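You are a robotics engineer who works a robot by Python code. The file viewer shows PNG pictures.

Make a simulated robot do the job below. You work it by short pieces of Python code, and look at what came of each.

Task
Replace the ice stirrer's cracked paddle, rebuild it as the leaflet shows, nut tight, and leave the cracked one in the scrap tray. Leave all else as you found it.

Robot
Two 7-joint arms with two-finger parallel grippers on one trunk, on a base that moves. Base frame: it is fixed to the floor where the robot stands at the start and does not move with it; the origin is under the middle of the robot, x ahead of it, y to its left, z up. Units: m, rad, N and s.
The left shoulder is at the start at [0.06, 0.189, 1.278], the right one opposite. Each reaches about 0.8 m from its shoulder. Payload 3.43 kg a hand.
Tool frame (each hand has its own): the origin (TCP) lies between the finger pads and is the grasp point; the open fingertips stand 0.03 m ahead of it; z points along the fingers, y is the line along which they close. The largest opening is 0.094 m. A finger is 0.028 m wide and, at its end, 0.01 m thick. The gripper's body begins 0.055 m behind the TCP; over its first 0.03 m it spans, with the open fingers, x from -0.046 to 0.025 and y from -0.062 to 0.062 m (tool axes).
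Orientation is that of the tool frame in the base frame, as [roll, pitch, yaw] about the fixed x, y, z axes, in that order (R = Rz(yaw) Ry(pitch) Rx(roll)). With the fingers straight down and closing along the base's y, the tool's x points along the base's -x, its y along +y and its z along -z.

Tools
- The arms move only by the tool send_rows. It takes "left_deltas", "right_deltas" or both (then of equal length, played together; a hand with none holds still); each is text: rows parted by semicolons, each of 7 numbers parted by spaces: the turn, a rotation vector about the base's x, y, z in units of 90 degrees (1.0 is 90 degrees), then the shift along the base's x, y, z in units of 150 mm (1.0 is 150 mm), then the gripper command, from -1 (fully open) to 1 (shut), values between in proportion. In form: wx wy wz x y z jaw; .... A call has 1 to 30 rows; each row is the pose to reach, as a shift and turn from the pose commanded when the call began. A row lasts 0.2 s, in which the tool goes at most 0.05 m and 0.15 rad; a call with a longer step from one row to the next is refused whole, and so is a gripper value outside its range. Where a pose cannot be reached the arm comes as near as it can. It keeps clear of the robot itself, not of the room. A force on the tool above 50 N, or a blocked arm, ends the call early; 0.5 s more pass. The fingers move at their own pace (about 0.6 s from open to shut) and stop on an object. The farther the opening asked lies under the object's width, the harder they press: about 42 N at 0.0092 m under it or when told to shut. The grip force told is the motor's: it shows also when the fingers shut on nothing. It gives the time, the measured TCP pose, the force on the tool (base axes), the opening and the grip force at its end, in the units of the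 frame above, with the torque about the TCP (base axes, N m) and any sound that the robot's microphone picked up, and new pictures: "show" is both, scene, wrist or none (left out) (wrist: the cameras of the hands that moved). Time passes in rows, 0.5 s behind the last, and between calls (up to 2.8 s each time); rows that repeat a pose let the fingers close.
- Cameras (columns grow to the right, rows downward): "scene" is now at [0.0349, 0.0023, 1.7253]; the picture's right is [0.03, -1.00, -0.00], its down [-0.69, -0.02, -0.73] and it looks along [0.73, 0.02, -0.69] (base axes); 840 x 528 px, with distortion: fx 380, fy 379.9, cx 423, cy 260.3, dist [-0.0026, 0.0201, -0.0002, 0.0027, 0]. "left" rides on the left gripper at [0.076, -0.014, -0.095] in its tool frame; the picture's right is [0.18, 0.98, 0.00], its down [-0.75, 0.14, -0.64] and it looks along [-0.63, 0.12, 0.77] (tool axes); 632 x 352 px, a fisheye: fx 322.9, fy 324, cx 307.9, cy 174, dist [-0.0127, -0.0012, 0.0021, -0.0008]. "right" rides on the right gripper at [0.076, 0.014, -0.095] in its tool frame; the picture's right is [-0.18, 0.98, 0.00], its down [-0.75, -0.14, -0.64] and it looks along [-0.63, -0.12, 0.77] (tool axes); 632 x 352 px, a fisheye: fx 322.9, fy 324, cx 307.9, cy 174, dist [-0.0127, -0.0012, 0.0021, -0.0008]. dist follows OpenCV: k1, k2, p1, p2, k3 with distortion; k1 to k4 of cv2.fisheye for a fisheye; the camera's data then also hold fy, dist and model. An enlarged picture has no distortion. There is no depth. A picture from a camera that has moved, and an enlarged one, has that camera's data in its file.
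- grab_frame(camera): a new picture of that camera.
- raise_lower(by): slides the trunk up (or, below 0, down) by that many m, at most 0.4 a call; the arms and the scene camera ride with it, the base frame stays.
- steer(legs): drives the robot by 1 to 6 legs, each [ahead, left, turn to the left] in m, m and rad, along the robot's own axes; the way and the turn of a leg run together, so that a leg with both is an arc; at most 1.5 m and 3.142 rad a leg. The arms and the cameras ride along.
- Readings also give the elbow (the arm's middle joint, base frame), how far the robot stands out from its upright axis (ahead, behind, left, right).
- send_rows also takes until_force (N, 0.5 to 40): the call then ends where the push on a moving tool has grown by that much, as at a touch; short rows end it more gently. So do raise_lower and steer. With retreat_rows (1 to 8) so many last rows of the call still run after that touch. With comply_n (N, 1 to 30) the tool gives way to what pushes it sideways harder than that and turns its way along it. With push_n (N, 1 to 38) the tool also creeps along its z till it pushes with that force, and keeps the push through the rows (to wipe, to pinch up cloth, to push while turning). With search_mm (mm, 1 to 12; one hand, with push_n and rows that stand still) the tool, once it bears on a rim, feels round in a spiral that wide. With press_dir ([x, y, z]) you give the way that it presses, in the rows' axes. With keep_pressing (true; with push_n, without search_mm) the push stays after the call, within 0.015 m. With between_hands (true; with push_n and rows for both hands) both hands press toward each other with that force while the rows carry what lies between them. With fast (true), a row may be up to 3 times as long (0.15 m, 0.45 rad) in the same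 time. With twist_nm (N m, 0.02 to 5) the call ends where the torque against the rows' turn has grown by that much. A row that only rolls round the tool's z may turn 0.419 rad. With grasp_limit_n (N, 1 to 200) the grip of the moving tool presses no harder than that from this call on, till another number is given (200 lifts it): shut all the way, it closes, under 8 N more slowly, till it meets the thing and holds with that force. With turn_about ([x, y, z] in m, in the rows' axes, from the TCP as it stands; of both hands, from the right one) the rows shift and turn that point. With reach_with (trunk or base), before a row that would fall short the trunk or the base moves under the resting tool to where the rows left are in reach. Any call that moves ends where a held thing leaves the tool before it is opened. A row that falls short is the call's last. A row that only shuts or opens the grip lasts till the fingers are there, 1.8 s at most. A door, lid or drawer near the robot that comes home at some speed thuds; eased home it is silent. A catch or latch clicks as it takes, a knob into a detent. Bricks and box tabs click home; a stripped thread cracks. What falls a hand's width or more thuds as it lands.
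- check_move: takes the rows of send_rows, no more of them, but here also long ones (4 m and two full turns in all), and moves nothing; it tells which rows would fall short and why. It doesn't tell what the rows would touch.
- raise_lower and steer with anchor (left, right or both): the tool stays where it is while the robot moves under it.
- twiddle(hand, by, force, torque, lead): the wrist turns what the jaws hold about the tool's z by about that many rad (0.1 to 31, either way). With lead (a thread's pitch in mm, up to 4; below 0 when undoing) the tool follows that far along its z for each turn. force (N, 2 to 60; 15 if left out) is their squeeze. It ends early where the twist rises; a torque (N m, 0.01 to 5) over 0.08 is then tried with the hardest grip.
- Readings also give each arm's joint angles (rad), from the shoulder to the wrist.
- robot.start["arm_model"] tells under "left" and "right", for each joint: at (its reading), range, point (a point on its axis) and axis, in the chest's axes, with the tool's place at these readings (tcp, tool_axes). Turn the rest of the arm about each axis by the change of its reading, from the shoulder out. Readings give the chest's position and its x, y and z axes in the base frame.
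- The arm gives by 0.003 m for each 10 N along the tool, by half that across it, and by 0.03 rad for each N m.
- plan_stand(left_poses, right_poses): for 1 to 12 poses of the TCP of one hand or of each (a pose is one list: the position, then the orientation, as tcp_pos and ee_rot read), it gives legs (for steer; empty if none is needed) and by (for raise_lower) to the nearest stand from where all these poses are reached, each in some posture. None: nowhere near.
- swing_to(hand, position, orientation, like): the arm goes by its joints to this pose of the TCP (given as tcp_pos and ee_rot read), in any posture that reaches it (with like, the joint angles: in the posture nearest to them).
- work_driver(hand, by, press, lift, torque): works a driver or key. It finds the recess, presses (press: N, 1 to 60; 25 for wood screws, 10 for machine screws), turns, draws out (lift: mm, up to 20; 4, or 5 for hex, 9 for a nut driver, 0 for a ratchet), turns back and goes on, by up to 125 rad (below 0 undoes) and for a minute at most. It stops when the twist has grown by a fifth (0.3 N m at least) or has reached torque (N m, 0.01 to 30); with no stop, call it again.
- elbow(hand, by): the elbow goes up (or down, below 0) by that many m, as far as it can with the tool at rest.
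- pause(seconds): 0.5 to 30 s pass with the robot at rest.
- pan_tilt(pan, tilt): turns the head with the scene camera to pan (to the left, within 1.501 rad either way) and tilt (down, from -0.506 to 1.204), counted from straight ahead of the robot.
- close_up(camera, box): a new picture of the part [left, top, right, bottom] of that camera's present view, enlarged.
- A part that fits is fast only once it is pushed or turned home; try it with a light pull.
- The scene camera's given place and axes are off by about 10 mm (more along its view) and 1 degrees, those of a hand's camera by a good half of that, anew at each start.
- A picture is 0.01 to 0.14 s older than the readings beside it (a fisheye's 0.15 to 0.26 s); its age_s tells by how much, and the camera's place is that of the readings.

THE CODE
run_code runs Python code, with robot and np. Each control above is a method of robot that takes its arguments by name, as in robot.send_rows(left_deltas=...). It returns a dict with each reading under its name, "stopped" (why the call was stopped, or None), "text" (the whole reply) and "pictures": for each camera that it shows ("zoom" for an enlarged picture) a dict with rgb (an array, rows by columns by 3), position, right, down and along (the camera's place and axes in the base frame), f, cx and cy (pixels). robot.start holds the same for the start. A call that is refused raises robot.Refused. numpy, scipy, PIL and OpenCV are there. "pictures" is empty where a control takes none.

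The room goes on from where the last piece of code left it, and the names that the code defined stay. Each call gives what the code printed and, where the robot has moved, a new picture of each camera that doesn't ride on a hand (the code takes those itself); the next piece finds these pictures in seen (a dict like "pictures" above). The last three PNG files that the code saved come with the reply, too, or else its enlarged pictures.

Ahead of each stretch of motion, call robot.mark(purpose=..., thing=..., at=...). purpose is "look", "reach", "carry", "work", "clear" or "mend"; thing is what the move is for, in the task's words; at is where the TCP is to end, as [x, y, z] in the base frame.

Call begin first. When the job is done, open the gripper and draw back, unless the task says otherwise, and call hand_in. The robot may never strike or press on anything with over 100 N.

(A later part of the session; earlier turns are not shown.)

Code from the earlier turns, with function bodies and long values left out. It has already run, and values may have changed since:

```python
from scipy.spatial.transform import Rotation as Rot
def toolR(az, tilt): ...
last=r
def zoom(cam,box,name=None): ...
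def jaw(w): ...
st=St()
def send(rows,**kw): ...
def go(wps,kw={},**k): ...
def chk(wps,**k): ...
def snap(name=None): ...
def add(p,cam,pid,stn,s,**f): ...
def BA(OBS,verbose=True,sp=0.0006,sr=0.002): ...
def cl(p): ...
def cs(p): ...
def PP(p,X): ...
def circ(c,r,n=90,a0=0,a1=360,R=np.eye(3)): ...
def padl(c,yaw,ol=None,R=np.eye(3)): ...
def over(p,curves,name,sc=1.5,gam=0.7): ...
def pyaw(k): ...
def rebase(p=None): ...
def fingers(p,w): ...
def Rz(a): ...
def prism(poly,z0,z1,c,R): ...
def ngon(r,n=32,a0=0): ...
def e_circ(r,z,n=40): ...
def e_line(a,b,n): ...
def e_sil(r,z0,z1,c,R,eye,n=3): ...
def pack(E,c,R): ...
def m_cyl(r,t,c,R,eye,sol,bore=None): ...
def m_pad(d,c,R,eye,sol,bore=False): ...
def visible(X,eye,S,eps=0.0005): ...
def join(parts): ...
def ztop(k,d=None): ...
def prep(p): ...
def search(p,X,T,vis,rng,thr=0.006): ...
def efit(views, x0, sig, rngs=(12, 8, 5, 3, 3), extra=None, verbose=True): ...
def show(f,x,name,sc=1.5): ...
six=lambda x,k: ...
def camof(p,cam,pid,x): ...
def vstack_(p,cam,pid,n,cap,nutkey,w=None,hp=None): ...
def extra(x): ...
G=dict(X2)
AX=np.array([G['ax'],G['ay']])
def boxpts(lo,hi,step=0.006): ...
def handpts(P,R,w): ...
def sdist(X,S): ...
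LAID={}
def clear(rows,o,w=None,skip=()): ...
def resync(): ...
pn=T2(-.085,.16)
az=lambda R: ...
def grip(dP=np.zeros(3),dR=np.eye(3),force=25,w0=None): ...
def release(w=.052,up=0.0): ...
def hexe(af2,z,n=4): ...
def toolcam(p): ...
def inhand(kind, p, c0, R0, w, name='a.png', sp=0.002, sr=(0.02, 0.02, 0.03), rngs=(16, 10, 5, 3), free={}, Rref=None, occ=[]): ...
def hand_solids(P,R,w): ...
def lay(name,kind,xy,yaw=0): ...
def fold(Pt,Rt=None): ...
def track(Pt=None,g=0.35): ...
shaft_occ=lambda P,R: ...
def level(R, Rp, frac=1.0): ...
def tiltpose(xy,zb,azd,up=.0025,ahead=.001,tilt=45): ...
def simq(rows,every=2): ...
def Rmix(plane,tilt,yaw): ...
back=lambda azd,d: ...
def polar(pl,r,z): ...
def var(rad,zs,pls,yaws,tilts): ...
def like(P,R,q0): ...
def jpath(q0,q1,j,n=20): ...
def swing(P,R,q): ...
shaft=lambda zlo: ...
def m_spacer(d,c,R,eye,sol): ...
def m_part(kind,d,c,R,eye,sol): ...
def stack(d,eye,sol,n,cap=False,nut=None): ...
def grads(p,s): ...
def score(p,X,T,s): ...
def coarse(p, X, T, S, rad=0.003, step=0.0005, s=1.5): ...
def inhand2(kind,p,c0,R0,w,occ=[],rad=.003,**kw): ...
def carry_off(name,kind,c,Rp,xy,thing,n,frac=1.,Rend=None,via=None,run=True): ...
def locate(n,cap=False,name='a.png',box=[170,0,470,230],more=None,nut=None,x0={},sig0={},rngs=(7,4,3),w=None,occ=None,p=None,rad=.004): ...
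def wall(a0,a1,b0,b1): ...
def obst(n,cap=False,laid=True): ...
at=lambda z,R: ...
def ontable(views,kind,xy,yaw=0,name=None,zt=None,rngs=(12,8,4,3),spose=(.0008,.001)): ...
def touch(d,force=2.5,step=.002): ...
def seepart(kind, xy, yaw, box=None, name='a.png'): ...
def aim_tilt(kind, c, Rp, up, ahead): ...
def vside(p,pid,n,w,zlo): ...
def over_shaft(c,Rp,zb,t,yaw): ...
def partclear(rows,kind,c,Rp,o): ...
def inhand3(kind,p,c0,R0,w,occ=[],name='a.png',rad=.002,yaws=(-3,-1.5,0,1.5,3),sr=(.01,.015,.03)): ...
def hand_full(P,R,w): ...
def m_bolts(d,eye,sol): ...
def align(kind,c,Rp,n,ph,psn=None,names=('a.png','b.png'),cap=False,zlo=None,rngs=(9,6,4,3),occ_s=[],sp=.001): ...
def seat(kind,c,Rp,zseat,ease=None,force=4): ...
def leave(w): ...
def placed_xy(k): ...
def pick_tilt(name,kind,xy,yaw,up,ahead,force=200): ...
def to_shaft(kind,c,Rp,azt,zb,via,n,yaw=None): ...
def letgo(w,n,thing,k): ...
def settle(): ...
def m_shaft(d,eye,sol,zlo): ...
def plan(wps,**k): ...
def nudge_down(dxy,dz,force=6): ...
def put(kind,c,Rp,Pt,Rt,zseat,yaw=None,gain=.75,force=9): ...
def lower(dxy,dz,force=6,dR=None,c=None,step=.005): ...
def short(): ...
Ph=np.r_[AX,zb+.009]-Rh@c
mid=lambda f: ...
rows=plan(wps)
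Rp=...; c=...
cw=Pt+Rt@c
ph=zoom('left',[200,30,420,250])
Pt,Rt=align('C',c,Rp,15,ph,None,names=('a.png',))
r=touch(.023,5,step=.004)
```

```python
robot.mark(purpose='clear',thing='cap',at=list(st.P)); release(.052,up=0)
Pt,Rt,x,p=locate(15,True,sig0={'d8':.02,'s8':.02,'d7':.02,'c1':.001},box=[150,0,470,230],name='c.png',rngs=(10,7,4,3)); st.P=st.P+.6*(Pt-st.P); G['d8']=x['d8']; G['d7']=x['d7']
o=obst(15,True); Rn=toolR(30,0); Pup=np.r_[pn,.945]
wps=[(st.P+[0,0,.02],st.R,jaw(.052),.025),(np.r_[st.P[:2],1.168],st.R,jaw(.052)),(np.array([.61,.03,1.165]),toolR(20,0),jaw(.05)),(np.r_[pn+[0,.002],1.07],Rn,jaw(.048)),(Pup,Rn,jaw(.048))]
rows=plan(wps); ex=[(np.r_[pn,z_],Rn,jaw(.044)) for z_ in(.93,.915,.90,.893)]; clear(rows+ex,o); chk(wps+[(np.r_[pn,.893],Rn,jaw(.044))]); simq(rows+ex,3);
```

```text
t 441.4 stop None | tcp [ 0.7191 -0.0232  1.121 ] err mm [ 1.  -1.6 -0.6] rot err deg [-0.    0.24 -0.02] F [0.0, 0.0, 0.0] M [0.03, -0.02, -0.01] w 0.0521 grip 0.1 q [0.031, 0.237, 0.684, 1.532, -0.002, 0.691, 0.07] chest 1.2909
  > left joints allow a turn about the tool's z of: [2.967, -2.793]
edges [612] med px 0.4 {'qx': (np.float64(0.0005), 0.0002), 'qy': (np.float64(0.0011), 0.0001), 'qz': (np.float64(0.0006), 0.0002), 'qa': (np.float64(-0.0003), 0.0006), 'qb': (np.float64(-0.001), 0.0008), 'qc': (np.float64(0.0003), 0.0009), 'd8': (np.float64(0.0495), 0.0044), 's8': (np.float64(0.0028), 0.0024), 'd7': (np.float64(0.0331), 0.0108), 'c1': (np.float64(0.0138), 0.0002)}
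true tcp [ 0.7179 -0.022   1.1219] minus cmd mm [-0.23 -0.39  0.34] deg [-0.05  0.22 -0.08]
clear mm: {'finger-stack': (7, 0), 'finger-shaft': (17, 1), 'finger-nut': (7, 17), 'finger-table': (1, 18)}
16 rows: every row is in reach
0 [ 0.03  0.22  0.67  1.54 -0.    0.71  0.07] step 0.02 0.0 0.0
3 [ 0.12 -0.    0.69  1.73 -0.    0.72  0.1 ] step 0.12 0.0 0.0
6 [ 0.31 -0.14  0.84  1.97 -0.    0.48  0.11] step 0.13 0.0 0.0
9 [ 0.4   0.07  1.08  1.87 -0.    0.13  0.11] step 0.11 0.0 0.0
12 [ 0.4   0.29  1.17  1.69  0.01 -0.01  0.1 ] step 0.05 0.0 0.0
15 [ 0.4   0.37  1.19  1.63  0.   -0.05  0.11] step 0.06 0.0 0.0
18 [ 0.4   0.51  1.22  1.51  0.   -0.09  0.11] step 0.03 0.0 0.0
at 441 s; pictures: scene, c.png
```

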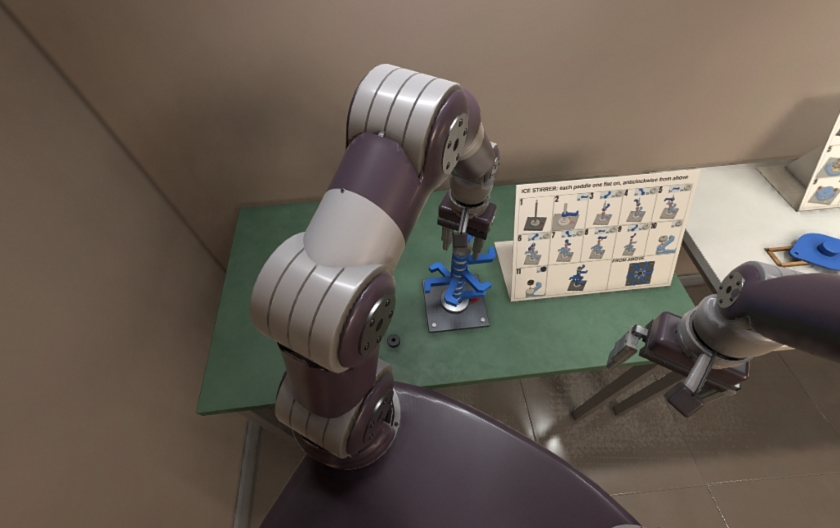

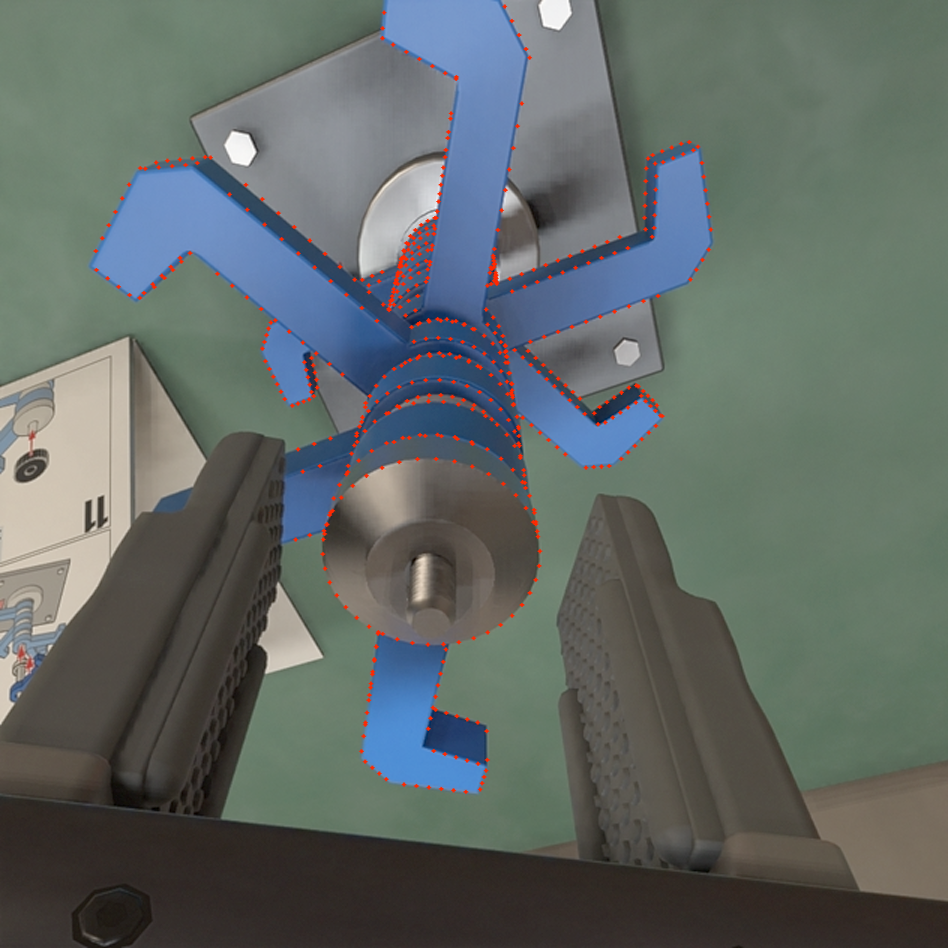

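```python
robot.mark(purpose='reach',thing='nut',at=[pn[0],pn[1],.894])
r=send(rows)
if not r['stopped']:
    c,Rp,p=seepart('N',pn,0,box=[230,30,370,150],name='a.png'); print('world',st.P+st.R@c)
```

```text
t 445.0 stop None | tcp [0.5533 0.0543 0.9417] err mm [-0.6 -1.1 -3.3] rot err deg [-0.16 -0.02 -0.17] F [0.1, 0.8, 0.9] M [0.01, -0.04, -0.04] w 0.0478 grip 0.1 q [0.403, 0.401, 1.077, 1.737, -0.026, -0.073, 0.127] chest 1.2944
  > left joints allow a turn about the tool's z of: [5.934, -5.76]
coarse mm [3.16 0.11 1.93]
edges [75] med px 0.56 {'hx': (np.float64(0.0002), 0.0002), 'hy': (np.float64(0.0001), 0.0), 'hz': (np.float64(-0.0006), 0.0004), 'ha': (np.float64(-0.0007), 0.0037), 'hb': (np.float64(0.0001), 0.0037)}
in tool [0.0026 0.0003 0.067 ] rot vs expected deg [-0.04  0.    0.  ]
world [0.5515 0.0544 0.878 ]
at 445 s; pictures: scene, a.png
```

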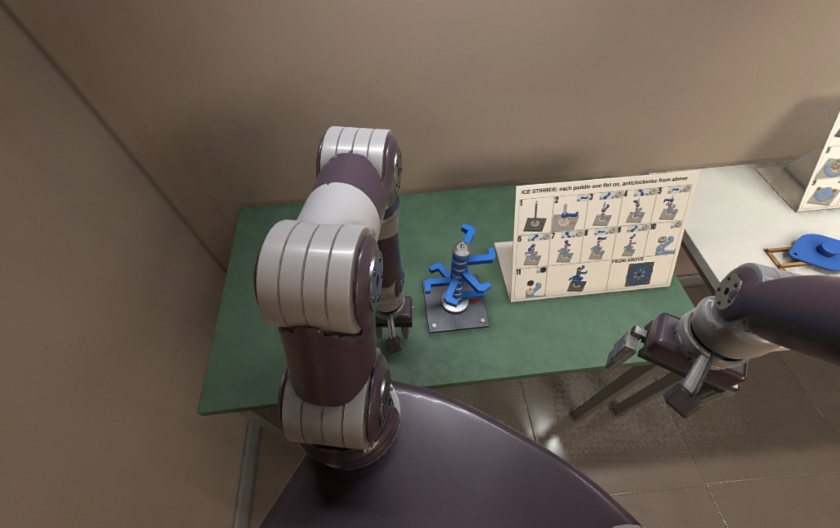

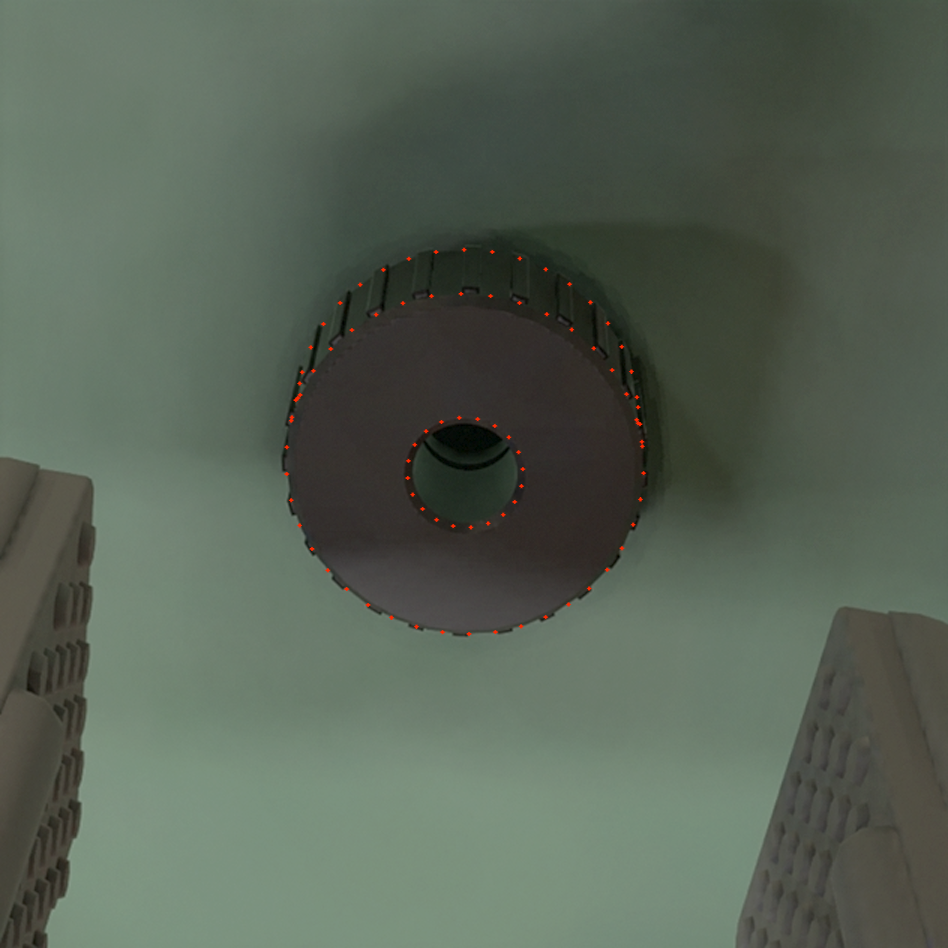

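```python
c,Rp,p=seepart('N',np.array([.5518,.0544]),0,box=[230,30,370,150],name=None)
track(g=.4)
d=st.R@(c-np.array([0,-.0003,.0185])); d[:2]*=.85; Pg=st.P+d; print(d,Pg)
wps=[(st.P+d*[1,1,.6],Rn,jaw(.044)),(Pg,Rn,jaw(.042),.012)]; chk(wps)
r=go(wps)
c,Rp,p=seepart('N',np.array([.5518,.0544]),0,box=[220,60,390,220],name='a.png')
```

```text
coarse mm [ 1.   -0.09  1.35]
edges [75] med px 0.57 {'hx': (np.float64(0.0001), 0.0002), 'hy': (np.float64(0.0001), 0.0001), 'hz': (np.float64(-0.0002), 0.0004), 'ha': (np.float64(-0.0003), 0.0036), 'hb': (np.float64(0.0001), 0.0037)}
in tool [0.0027 0.0003 0.0669] rot vs expected deg [-0.02  0.01  0.  ]
[-0.0022 -0.0007 -0.0484] [0.5513 0.0545 0.8954]
6 rows: every row is in reach
t 446.4 stop None | tcp [0.5519 0.0539 0.8944] err mm [ 0.6 -0.6 -1. ] rot err deg [-0.03  0.12 -0.17] F [0.2, 0.5, -0.4] M [0.03, 0.0, -0.02] w 0.0419 grip 0.0 q [0.401, 0.581, 1.114, 1.588, -0.014, -0.14, 0.115] chest 1.2944
  > left joints allow a turn about the tool's z of: [5.934, -5.76]
coarse mm [ 1.27 -1.16  2.36]
edges [72] med px 0.49 {'hx': (np.float64(0.0002), 0.0001), 'hy': (np.float64(0.0001), 0.0), 'hz': (np.float64(-0.0003), 0.0002), 'ha': (np.float64(-0.0014), 0.0036), 'hb': (np.float64(0.0008), 0.0035)}
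in tool [ 0.001  -0.001   0.0192] rot vs expected deg [-0.08  0.05  0.  ]
at 446 s; pictures: scene, a.png
```

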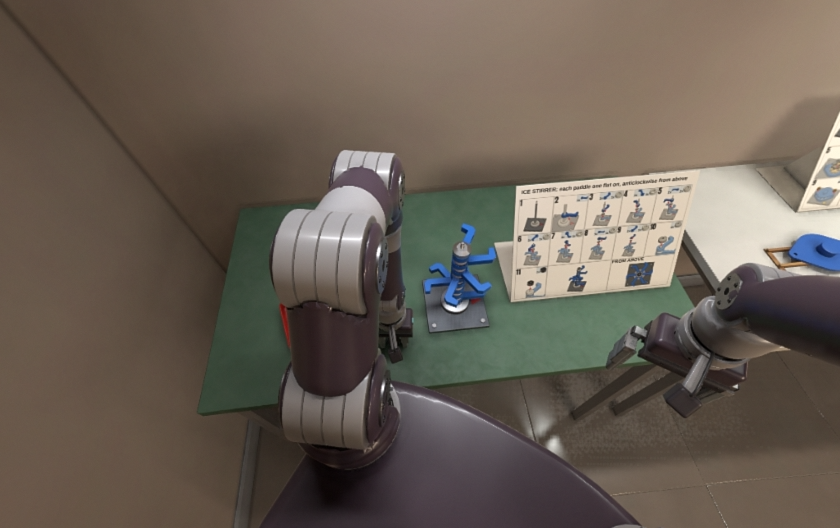

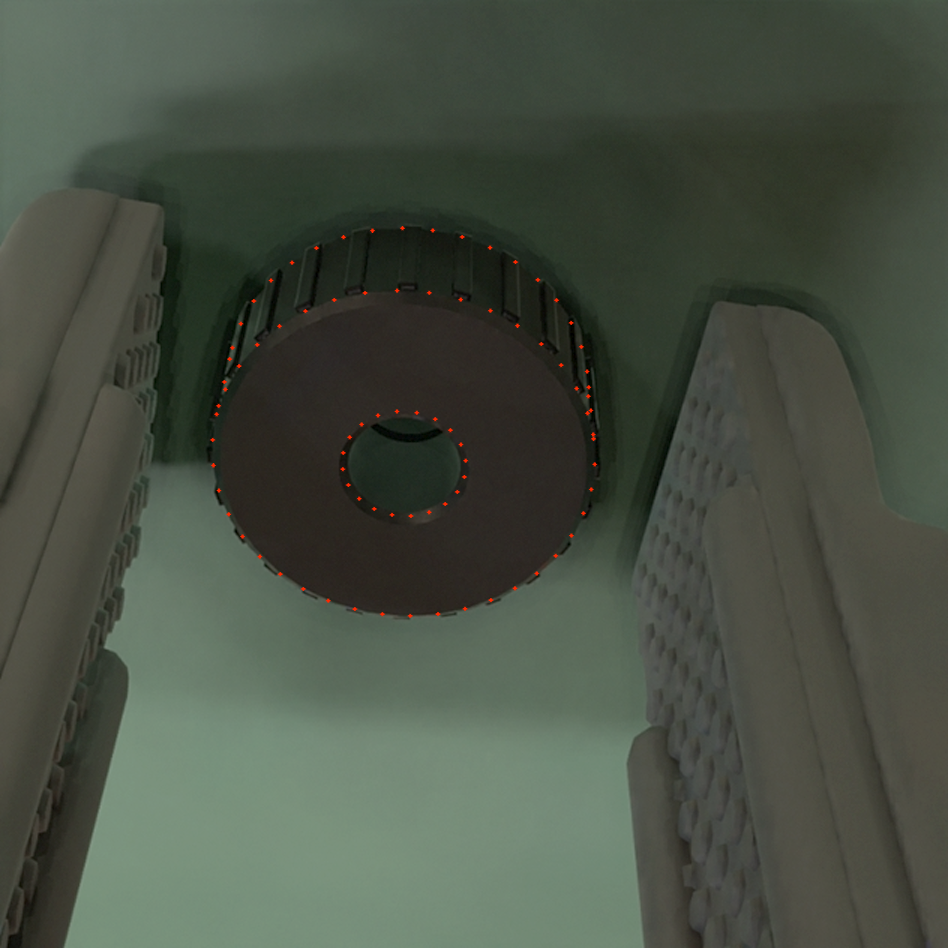

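```python
track(g=.4); d=st.R@np.array([.0011,-.0005,.0005]); P_=st.P+d
r=send([(P_,st.R,jaw(.037)),(P_,st.R,jaw(.034))]+[(P_,st.R,1)]*4,grasp_limit_n=200)
Hn=zoom('left',[245,85,365,195],'b.png'); c0=c-st.R.T@d; c0[1]=-.0003
c,Rp=inhand3('N',Hn,c0,Rp,last['left_gripper_width']); del LAID['nut']
```

```text
t 447.8 stop None | tcp [0.551  0.0532 0.8938] err mm [ 0.3 -0.1 -0.5] rot err deg [-0.1  -0.12 -0.17] F [0.1, -0.6, -0.9] M [-0.02, 0.02, -0.02] w 0.0285 grip 42.1 q [0.401, 0.579, 1.121, 1.592, -0.007, -0.154, 0.112] chest 1.2944
  > left joints allow a turn about the tool's z of: [5.934, -5.76]
29.7 [-0.001  -0.0002  0.0177] [-0.21  0.26 -0.  ]
at 448 s; pictures: scene, b.png, a.png
```

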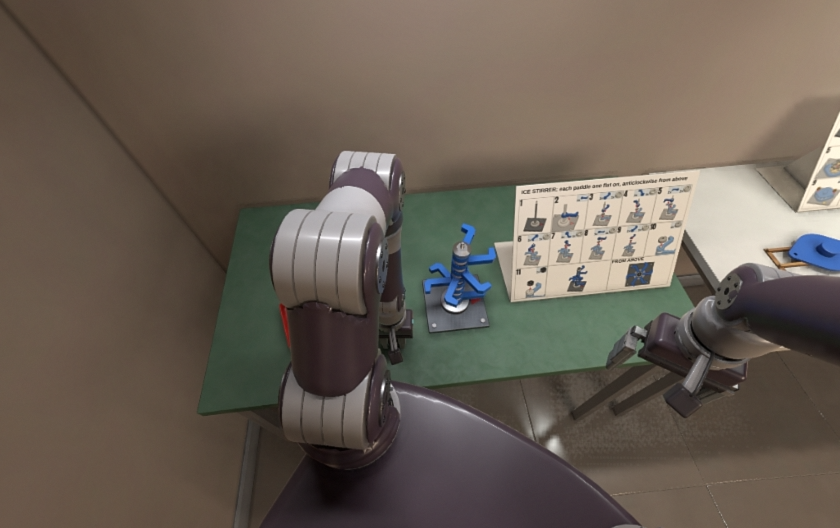

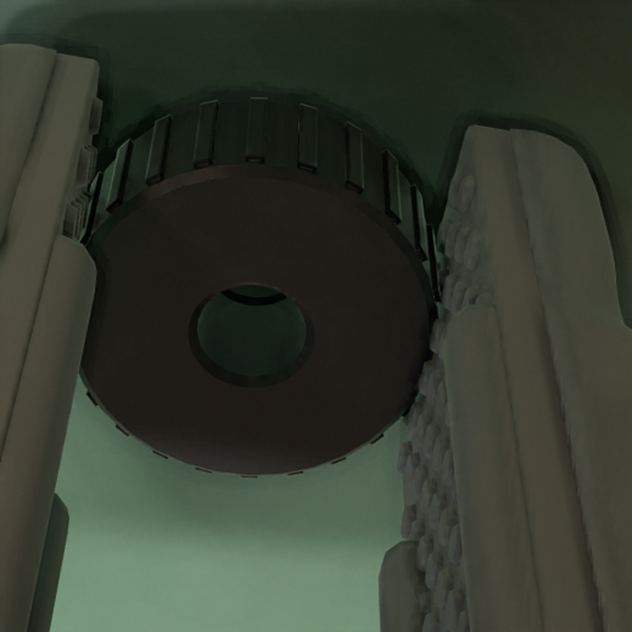

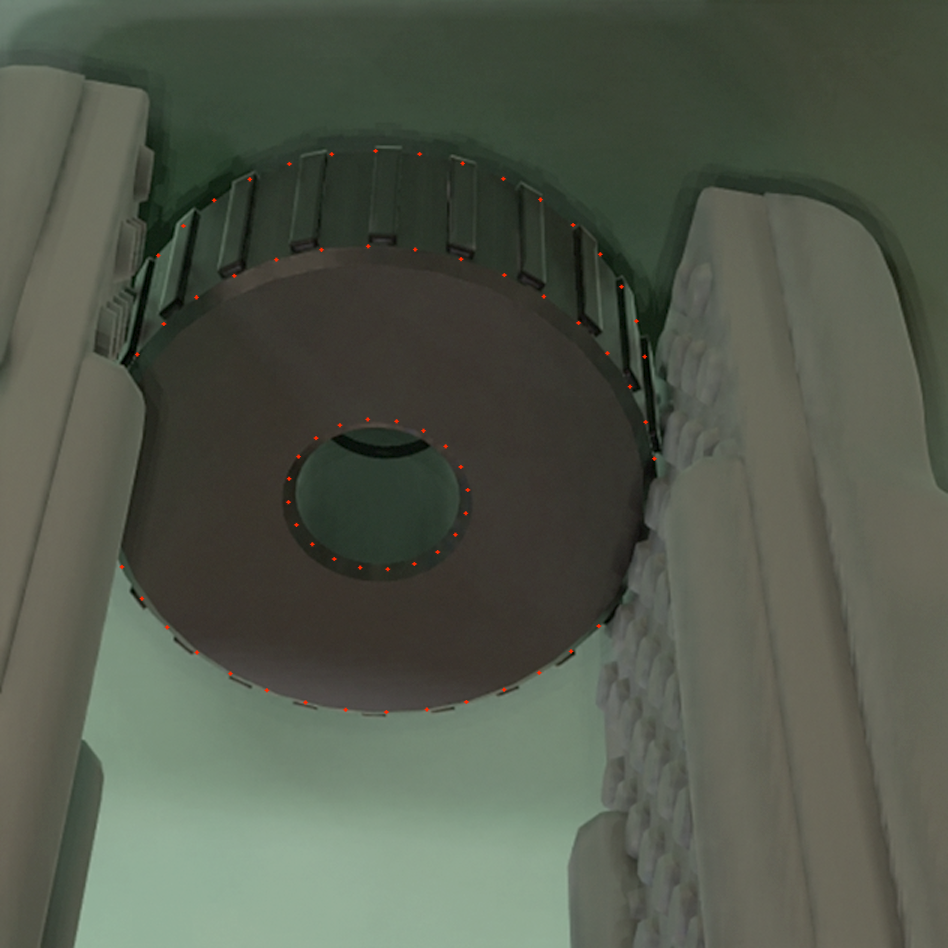

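```python
def m_nut(d,c,R,eye,sol):
    ch=d['ch']; E=[e_circ(.015,0,60),e_circ(.015-ch,ch,60),e_circ(d['nb']+d['nc'],ch,30),e_circ(d['nb'],ch-d['nc'],30)]
    X,T=pack(E,c,R); return X,T,([prism(ngon(.0148),-.0104,-.0002,c,R)] if sol else [])
def nutfit(p,c0,R0,name='a.png',free=True):
    q=toolcam(p); q=dict(q); q['rgb']=np.clip((p['rgb']/255.)**.6*255*1.3,0,255).astype(np.uint8); hs=hand_solids(np.zeros(3),np.eye(3),last['left_gripper_width'])
    def f(x,sol):
        d=six(x,'h'); X,T,S=m_nut(x,c0+d[:3],R0@Rot.from_rotvec(d[3:]).as_matrix(),q['position'],sol); return q,X,T,S+hs
    x={**NUT,**{'h'+a:0. for a in 'xyzabc'}}; sig={'hx':.002,'hy':.002,'hz':.002,'ha':.004,'hb':.004}
    if free: sig.update(ch=.0002,nb=.0003,nc=.0002)
    x=efit([f],x,sig,rngs=(5,4,3,2.5)); show(f,x,name); d=six(x,'h'); print(c0+d[:3]); return c0+d[:3],R0@Rot.from_rotvec(d[3:]).as_matrix(),x
NUT=dict(ch=.0008,nb=.0044,nc=.0007)
cn,Rn_,xn=nutfit(Hn,c+[.0004,0,-.0006],Rp)
```

```text
edges [157] med px 0.22 {'hx': (np.float64(0.0002), 0.0001), 'hy': (np.float64(-0.0001), 0.0), 'hz': (np.float64(-0.0004), 0.0002), 'ha': (np.float64(0.0015), 0.0029), 'hb': (np.float64(-0.0011), 0.0031), 'ch': (np.float64(0.0007), 0.0), 'nb': (np.float64(0.0044), 0.0), 'nc': (np.float64(0.0007), 0.0)}
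[-0.0004 -0.0003  0.0167]
at 448 s; pictures: a.png
```

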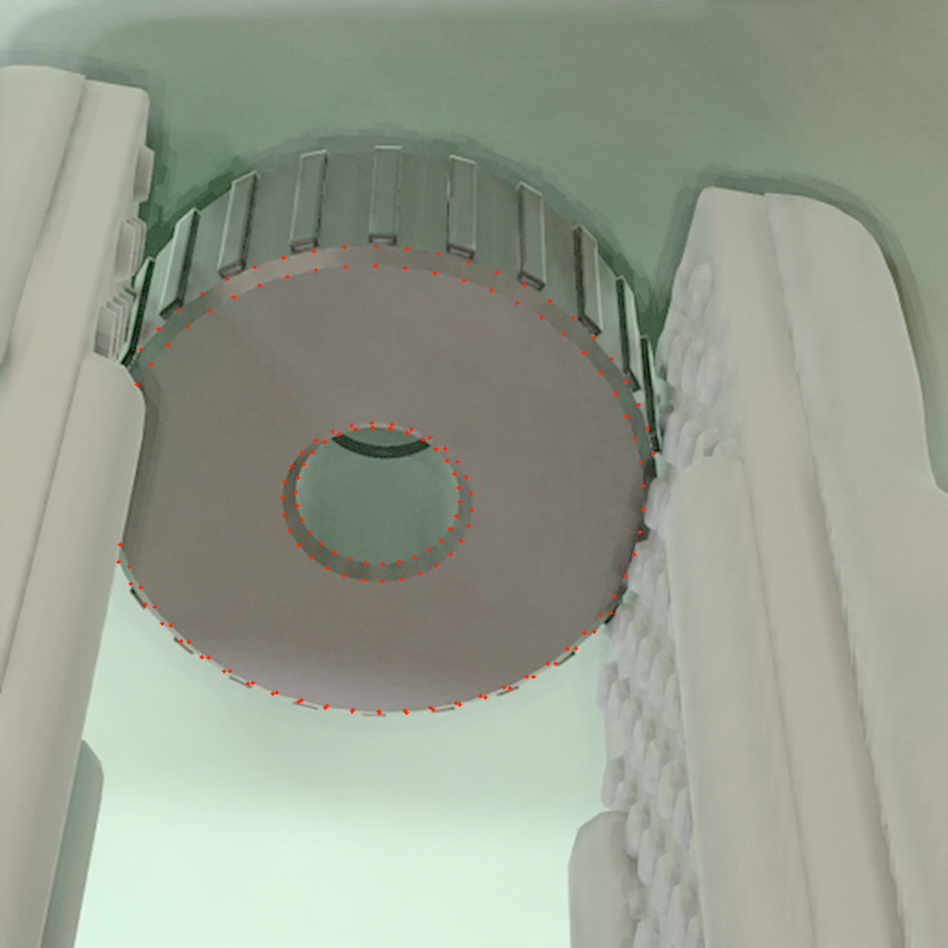

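```python
c,Rp=cn,Rn_; print('level',np.degrees((st.R@Rp)[:2,2]))
Rh=toolR(25,0); zb=1.1245; Ph=np.r_[AX,zb+.0153]-Rh@c
wps=[(st.P+[0,0,.06],st.R,1,.025),(np.r_[pn+[0,.002],1.09],st.R,1),(np.array([.62,.02,1.18]),toolR(27,0),1),(Ph+[0,0,.02],Rh,1),(Ph,Rh,1,.010)]
rows=plan(wps); o=obst(15,True); clear(rows,o,w=last['left_gripper_width']); chk(wps); print(Ph); qs=simq(rows,4)
robot.mark(purpose='carry',thing='nut',at=list(Ph+[0,0,-.015]))
r=send(rows)
if not r['stopped']:
    psn=zoom('scene',[425,215,505,320]); ph=zoom('left',[200,30,420,250])
    Pt,Rt=align('N',c,Rp,15,ph,psn,cap=True)
```

```text
level [0.0818 0.0639]
clear mm: {'finger-shaft': (6, 16), 'finger-table': (13, 0)}
17 rows: every row is in reach
[ 0.7172 -0.022   1.1565]
0 [ 0.4   0.55  1.11  1.62  0.   -0.14  0.11] step 0.03 0.0 0.0
4 [ 0.4   0.15  0.94  1.97 -0.01  0.08  0.11] step 0.13 0.0 0.0
8 [ 0.23 -0.08  0.63  2.   -0.    0.59  0.23] step 0.13 0.0 0.0
12 [ 0.04  0.19  0.51  1.66 -0.    0.78  0.38] step 0.06 0.0 0.0
16 [ 0.03  0.25  0.52  1.63 -0.    0.74  0.39] step 0.0 0.0 0.0
t 451.4 stop None | tcp [ 0.7195 -0.0234  1.158 ] err mm [ 2.3 -1.4  1.5] rot err deg [0.09 0.17 0.01] F [-0.3, -0.7, 0.7] M [0.0, 0.0, -0.02] w 0.0285 grip 42.2 q [0.033, 0.248, 0.515, 1.635, -0.002, 0.745, 0.386] chest 1.2944
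  > left joints allow a turn about the tool's z of: [3.316, -2.618]
edges [332, 750] med px 0.43 {'Tx': (np.float64(-0.0002), 0.0001), 'Ty': (np.float64(0.002), 0.0001), 'Tz': (np.float64(0.003), 0.0002), 'Ta': (np.float64(0.0014), 0.0006), 'Tb': (np.float64(-0.0014), 0.0007), 'Tc': (np.float64(0.0005), 0.0009), 'vx': (np.float64(-0.0021), 0.0006), 'vy': (np.float64(-0.0002), 0.0006), 'vz': (np.float64(0.002), 0.0006), 'va': (np.float64(-0.0002), 0.0006), 'vb': (np.float64(-0.0005), 0.0007), 'vc': (np.float64(-0.0007), 0.0007)}
tool minus cmd mm [0.63 0.82 3.57] | part top [ 0.7183 -0.0212  1.1434] off axis mm [0.6  0.83] tilt deg [0.21 0.02] yaw -4.91
at 451 s; pictures: scene, a.png, b.png
```

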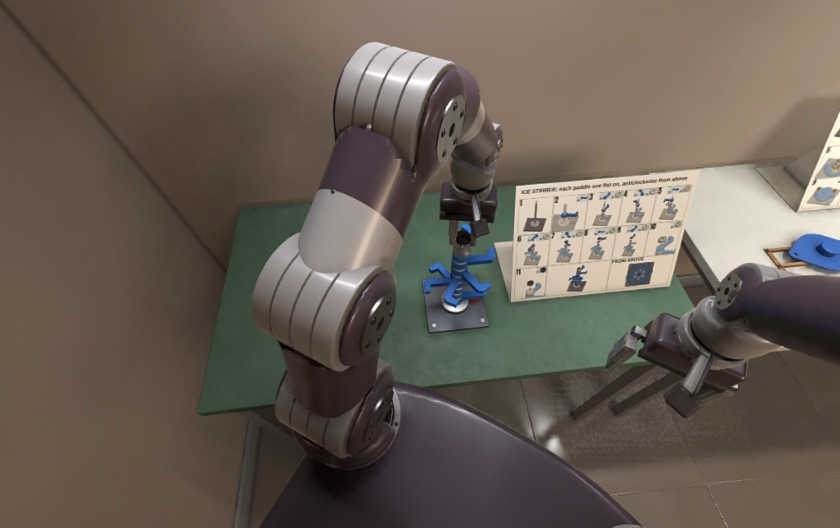

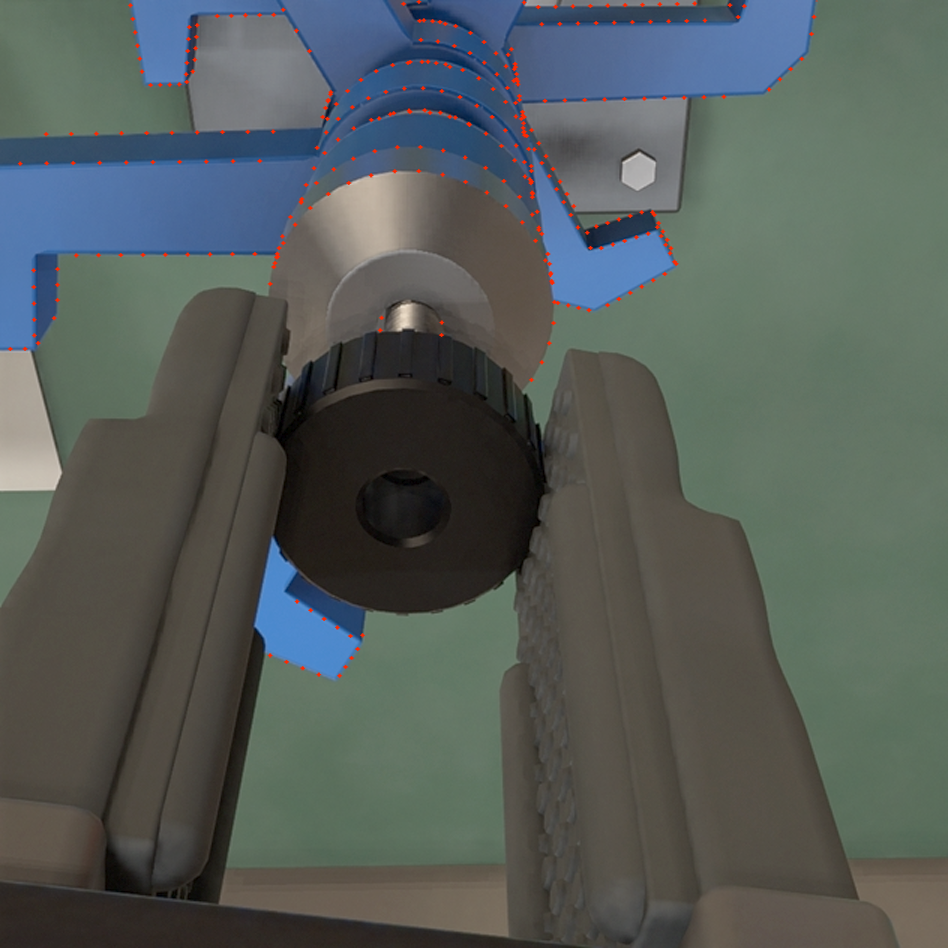

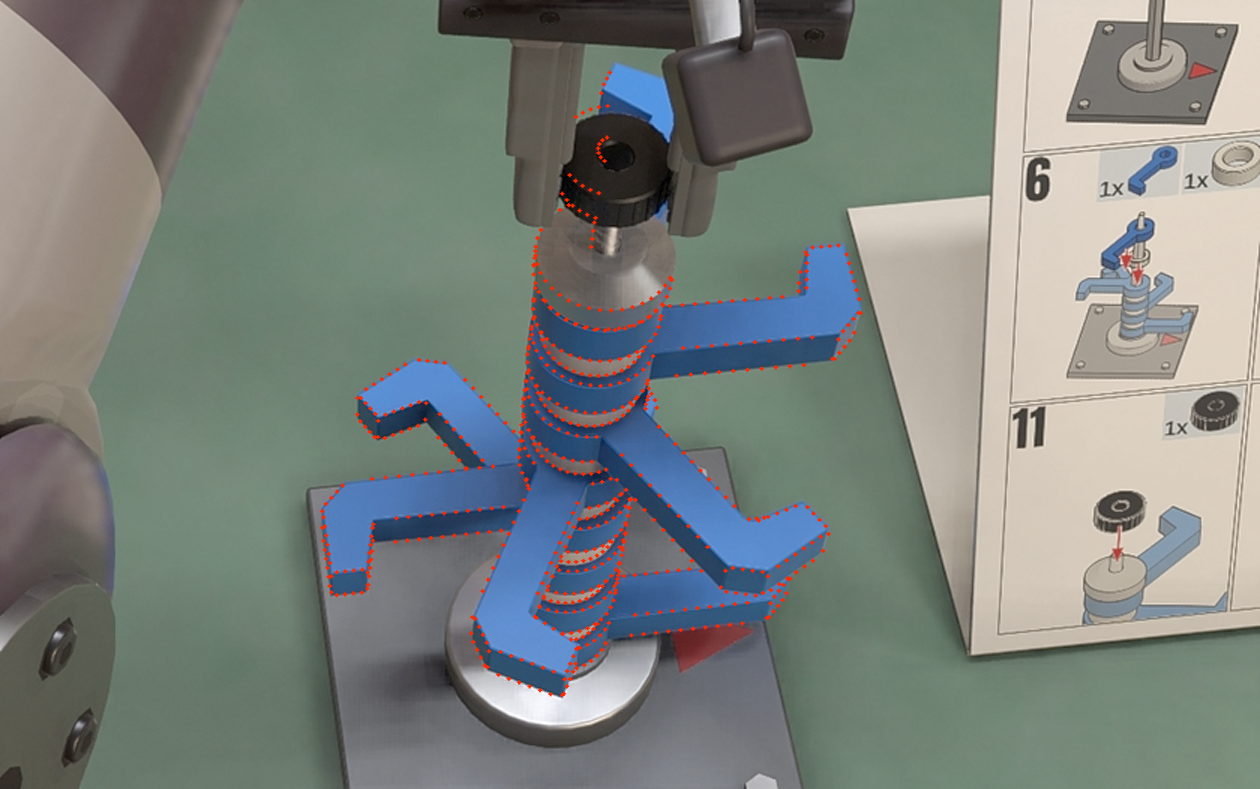

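```python
r=settle(); NUT.update({k:xn[k] for k in NUT})
Hn=zoom('left',[245,85,365,195]); c,Rp,_=nutfit(Hn,c,Rp,name='c.png',free=False)
psn=zoom('scene',[425,215,505,320]); ph=zoom('left',[200,30,420,250])
Pt,Rt=align('N',c,Rp,15,ph,psn,cap=True)
```

```text
t 451.9 stop None | tcp [ 0.7194 -0.0233  1.158 ] err mm [ 2.2 -1.3  1.5] rot err deg [0.09 0.17 0.01] F [0.0, -0.4, 0.3] M [0.01, -0.02, 0.04] w 0.0285 grip 42.4 q [0.035, 0.248, 0.515, 1.637, -0.002, 0.745, 0.386] chest 1.2944
edges [157] med px 0.3 {'hx': (np.float64(-0.0), 0.0001), 'hy': (np.float64(0.0), 0.0), 'hz': (np.float64(-0.0), 0.0002), 'ha': (np.float64(0.0004), 0.003), 'hb': (np.float64(-0.0006), 0.0031)}
[-0.0004 -0.0003  0.0167]
edges [343, 751] med px 0.42 {'Tx': (np.float64(-0.0012), 0.0001), 'Ty': (np.float64(0.0019), 0.0001), 'Tz': (np.float64(0.0011), 0.0002), 'Ta': (np.float64(0.0016), 0.0006), 'Tb': (np.float64(-0.0015), 0.0006), 'Tc': (np.float64(0.0008), 0.0009), 'vx': (np.float64(-0.0023), 0.0006), 'vy': (np.float64(-0.0002), 0.0006), 'vz': (np.float64(0.0019), 0.0006), 'va': (np.float64(-0.0003), 0.0006), 'vb': (np.float64(-0.0007), 0.0006), 'vc': (np.float64(-0.0007), 0.0007)}
tool minus cmd mm [-0.35  0.86  1.55] | part top [ 0.7173 -0.0212  1.1414] off axis mm [-0.38  0.88] tilt deg [ 0.19 -0.01] yaw -4.88
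at 452 s; pictures: scene, c.png, a.png, b.png
```

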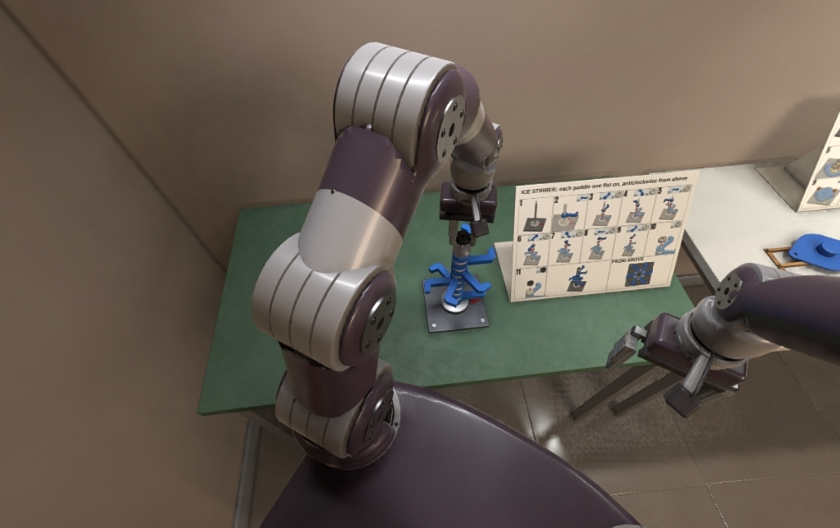

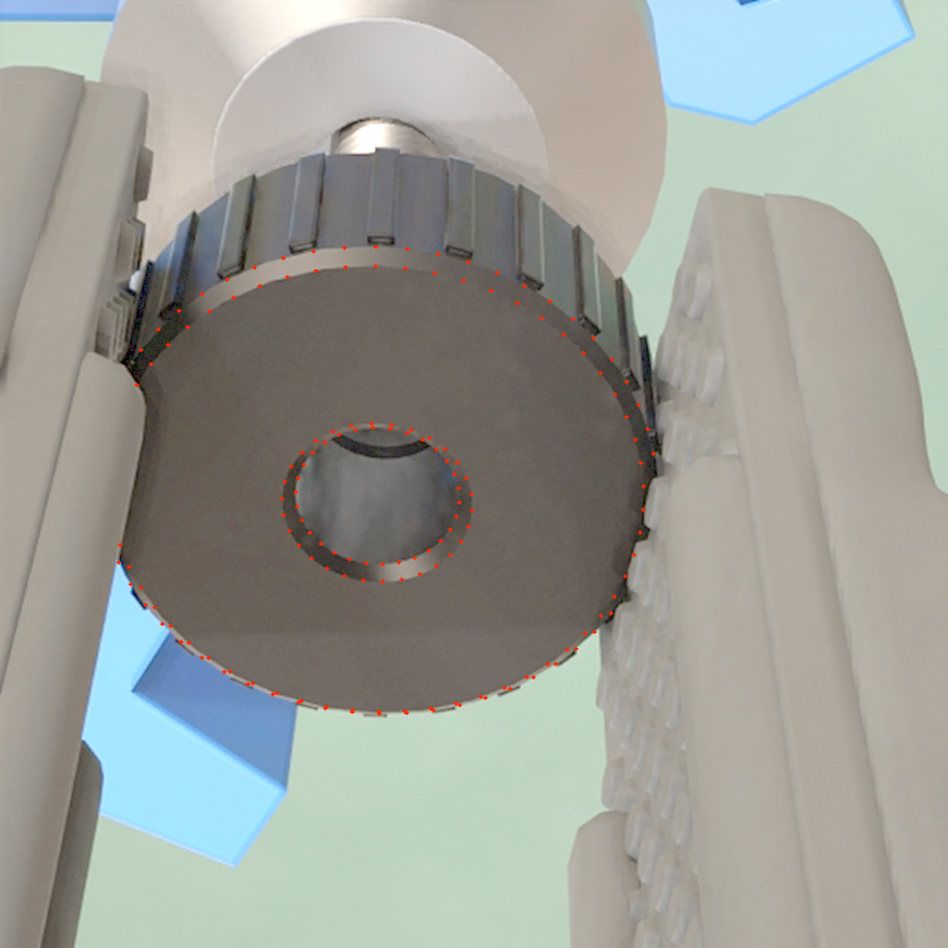

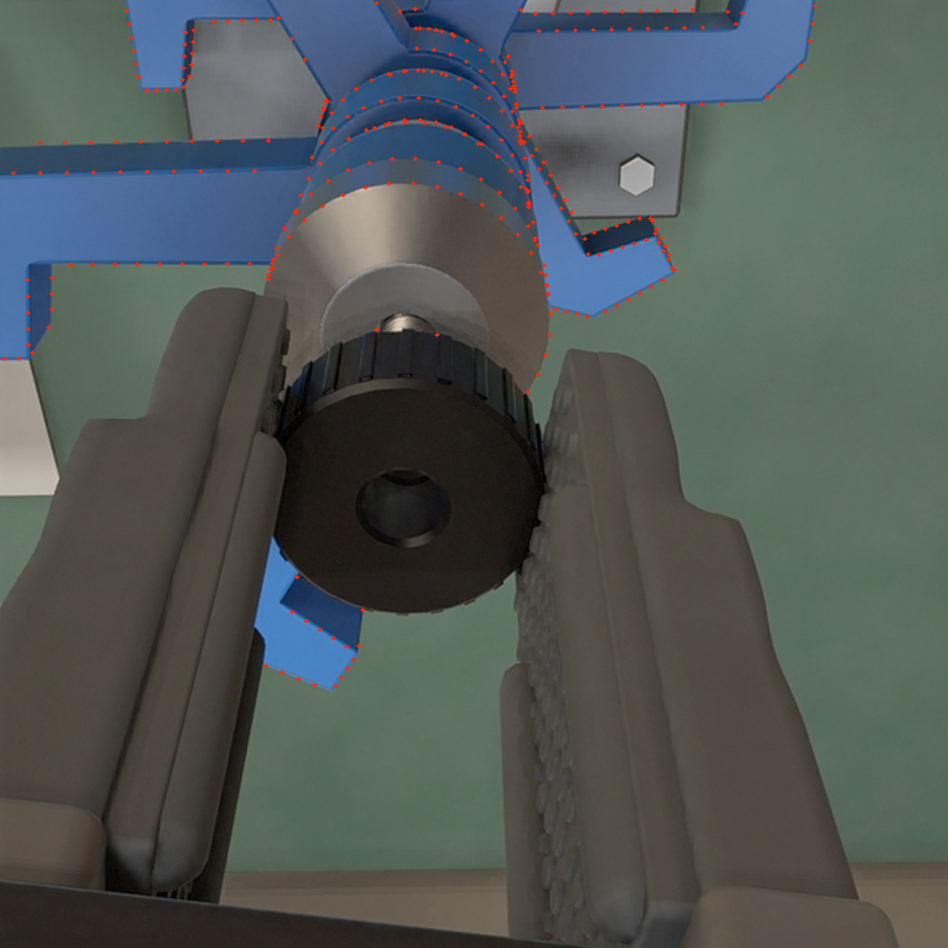

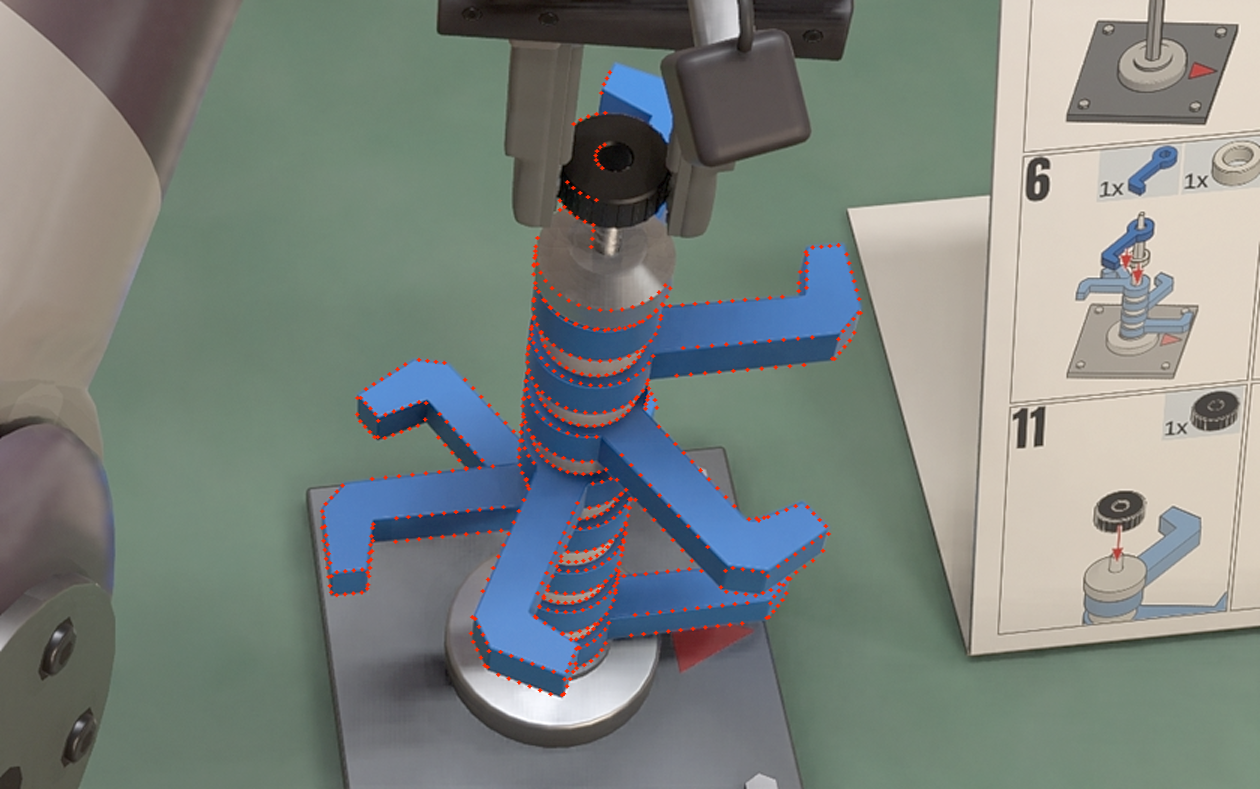

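```python
st.P=st.P+(Pt-st.P)*.7; cw=Pt+Rt@c
r=lower((AX-cw[:2])*.6,.022,force=5,step=.003)
settle()
ph=zoom('left',[200,30,420,250]); psn=zoom('scene',[425,215,505,320]); Pt,Rt=align('N',c,Rp,15,ph,psn,cap=True)
print('nut bottom',(Pt+Rt@c)[2]-.0153)
```

```text
t 453.6 stop stopped in row 6 (left hand): the force on the tool changed by as much as was asked; the commanded pose now lies on the row's line, as far along as the tool got | tcp [ 0.7187 -0.0225  1.1487] err mm [0. 0. 0.] rot err deg [0. 0. 0.] F [-0.8, 0.0, -0.5] M [0.0, 0.03, 0.0] w 0.0285 grip 42.1 q [0.033, 0.262, 0.525, 1.634, -0.002, 0.724, 0.386] chest 1.2943
  > left joints allow a turn about the tool's z of: [3.316, -2.618]
  > stopped in row 6 (left hand): the force on the tool changed by as much as was asked; the commanded pose now lies on the row's line, as far along as the tool got
t 454.1 stop None | tcp [ 0.719  -0.0225  1.149 ] err mm [ 1.8 -0.6  0.5] rot err deg [0.04 0.27 0.01] F [0.2, -0.3, 0.3] M [0.01, 0.05, -0.01] w 0.0285 grip 42.0 q [0.033, 0.262, 0.525, 1.634, -0.002, 0.724, 0.386] chest 1.2944
edges [341, 734] med px 0.42 {'Tx': (np.float64(-0.0003), 0.0001), 'Ty': (np.float64(0.0008), 0.0001), 'Tz': (np.float64(0.0013), 0.0002), 'Ta': (np.float64(0.0008), 0.0006), 'Tb': (np.float64(-0.0011), 0.0006), 'Tc': (np.float64(0.0005), 0.0008), 'vx': (np.float64(-0.0022), 0.0007), 'vy': (np.float64(-0.0003), 0.0006), 'vz': (np.float64(0.0017), 0.0006), 'va': (np.float64(-0.0001), 0.0006), 'vb': (np.float64(-0.0006), 0.0006), 'vc': (np.float64(-0.0007), 0.0007)}
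tool minus cmd mm [0.19 0.27 1.51] | part top [ 0.7178 -0.0217  1.1334] off axis mm [0.13 0.37] tilt deg [ 0.22 -0.02] yaw -4.84
nut bottom 1.1180684728373567
at 454 s; pictures: scene, a.png, b.png
```

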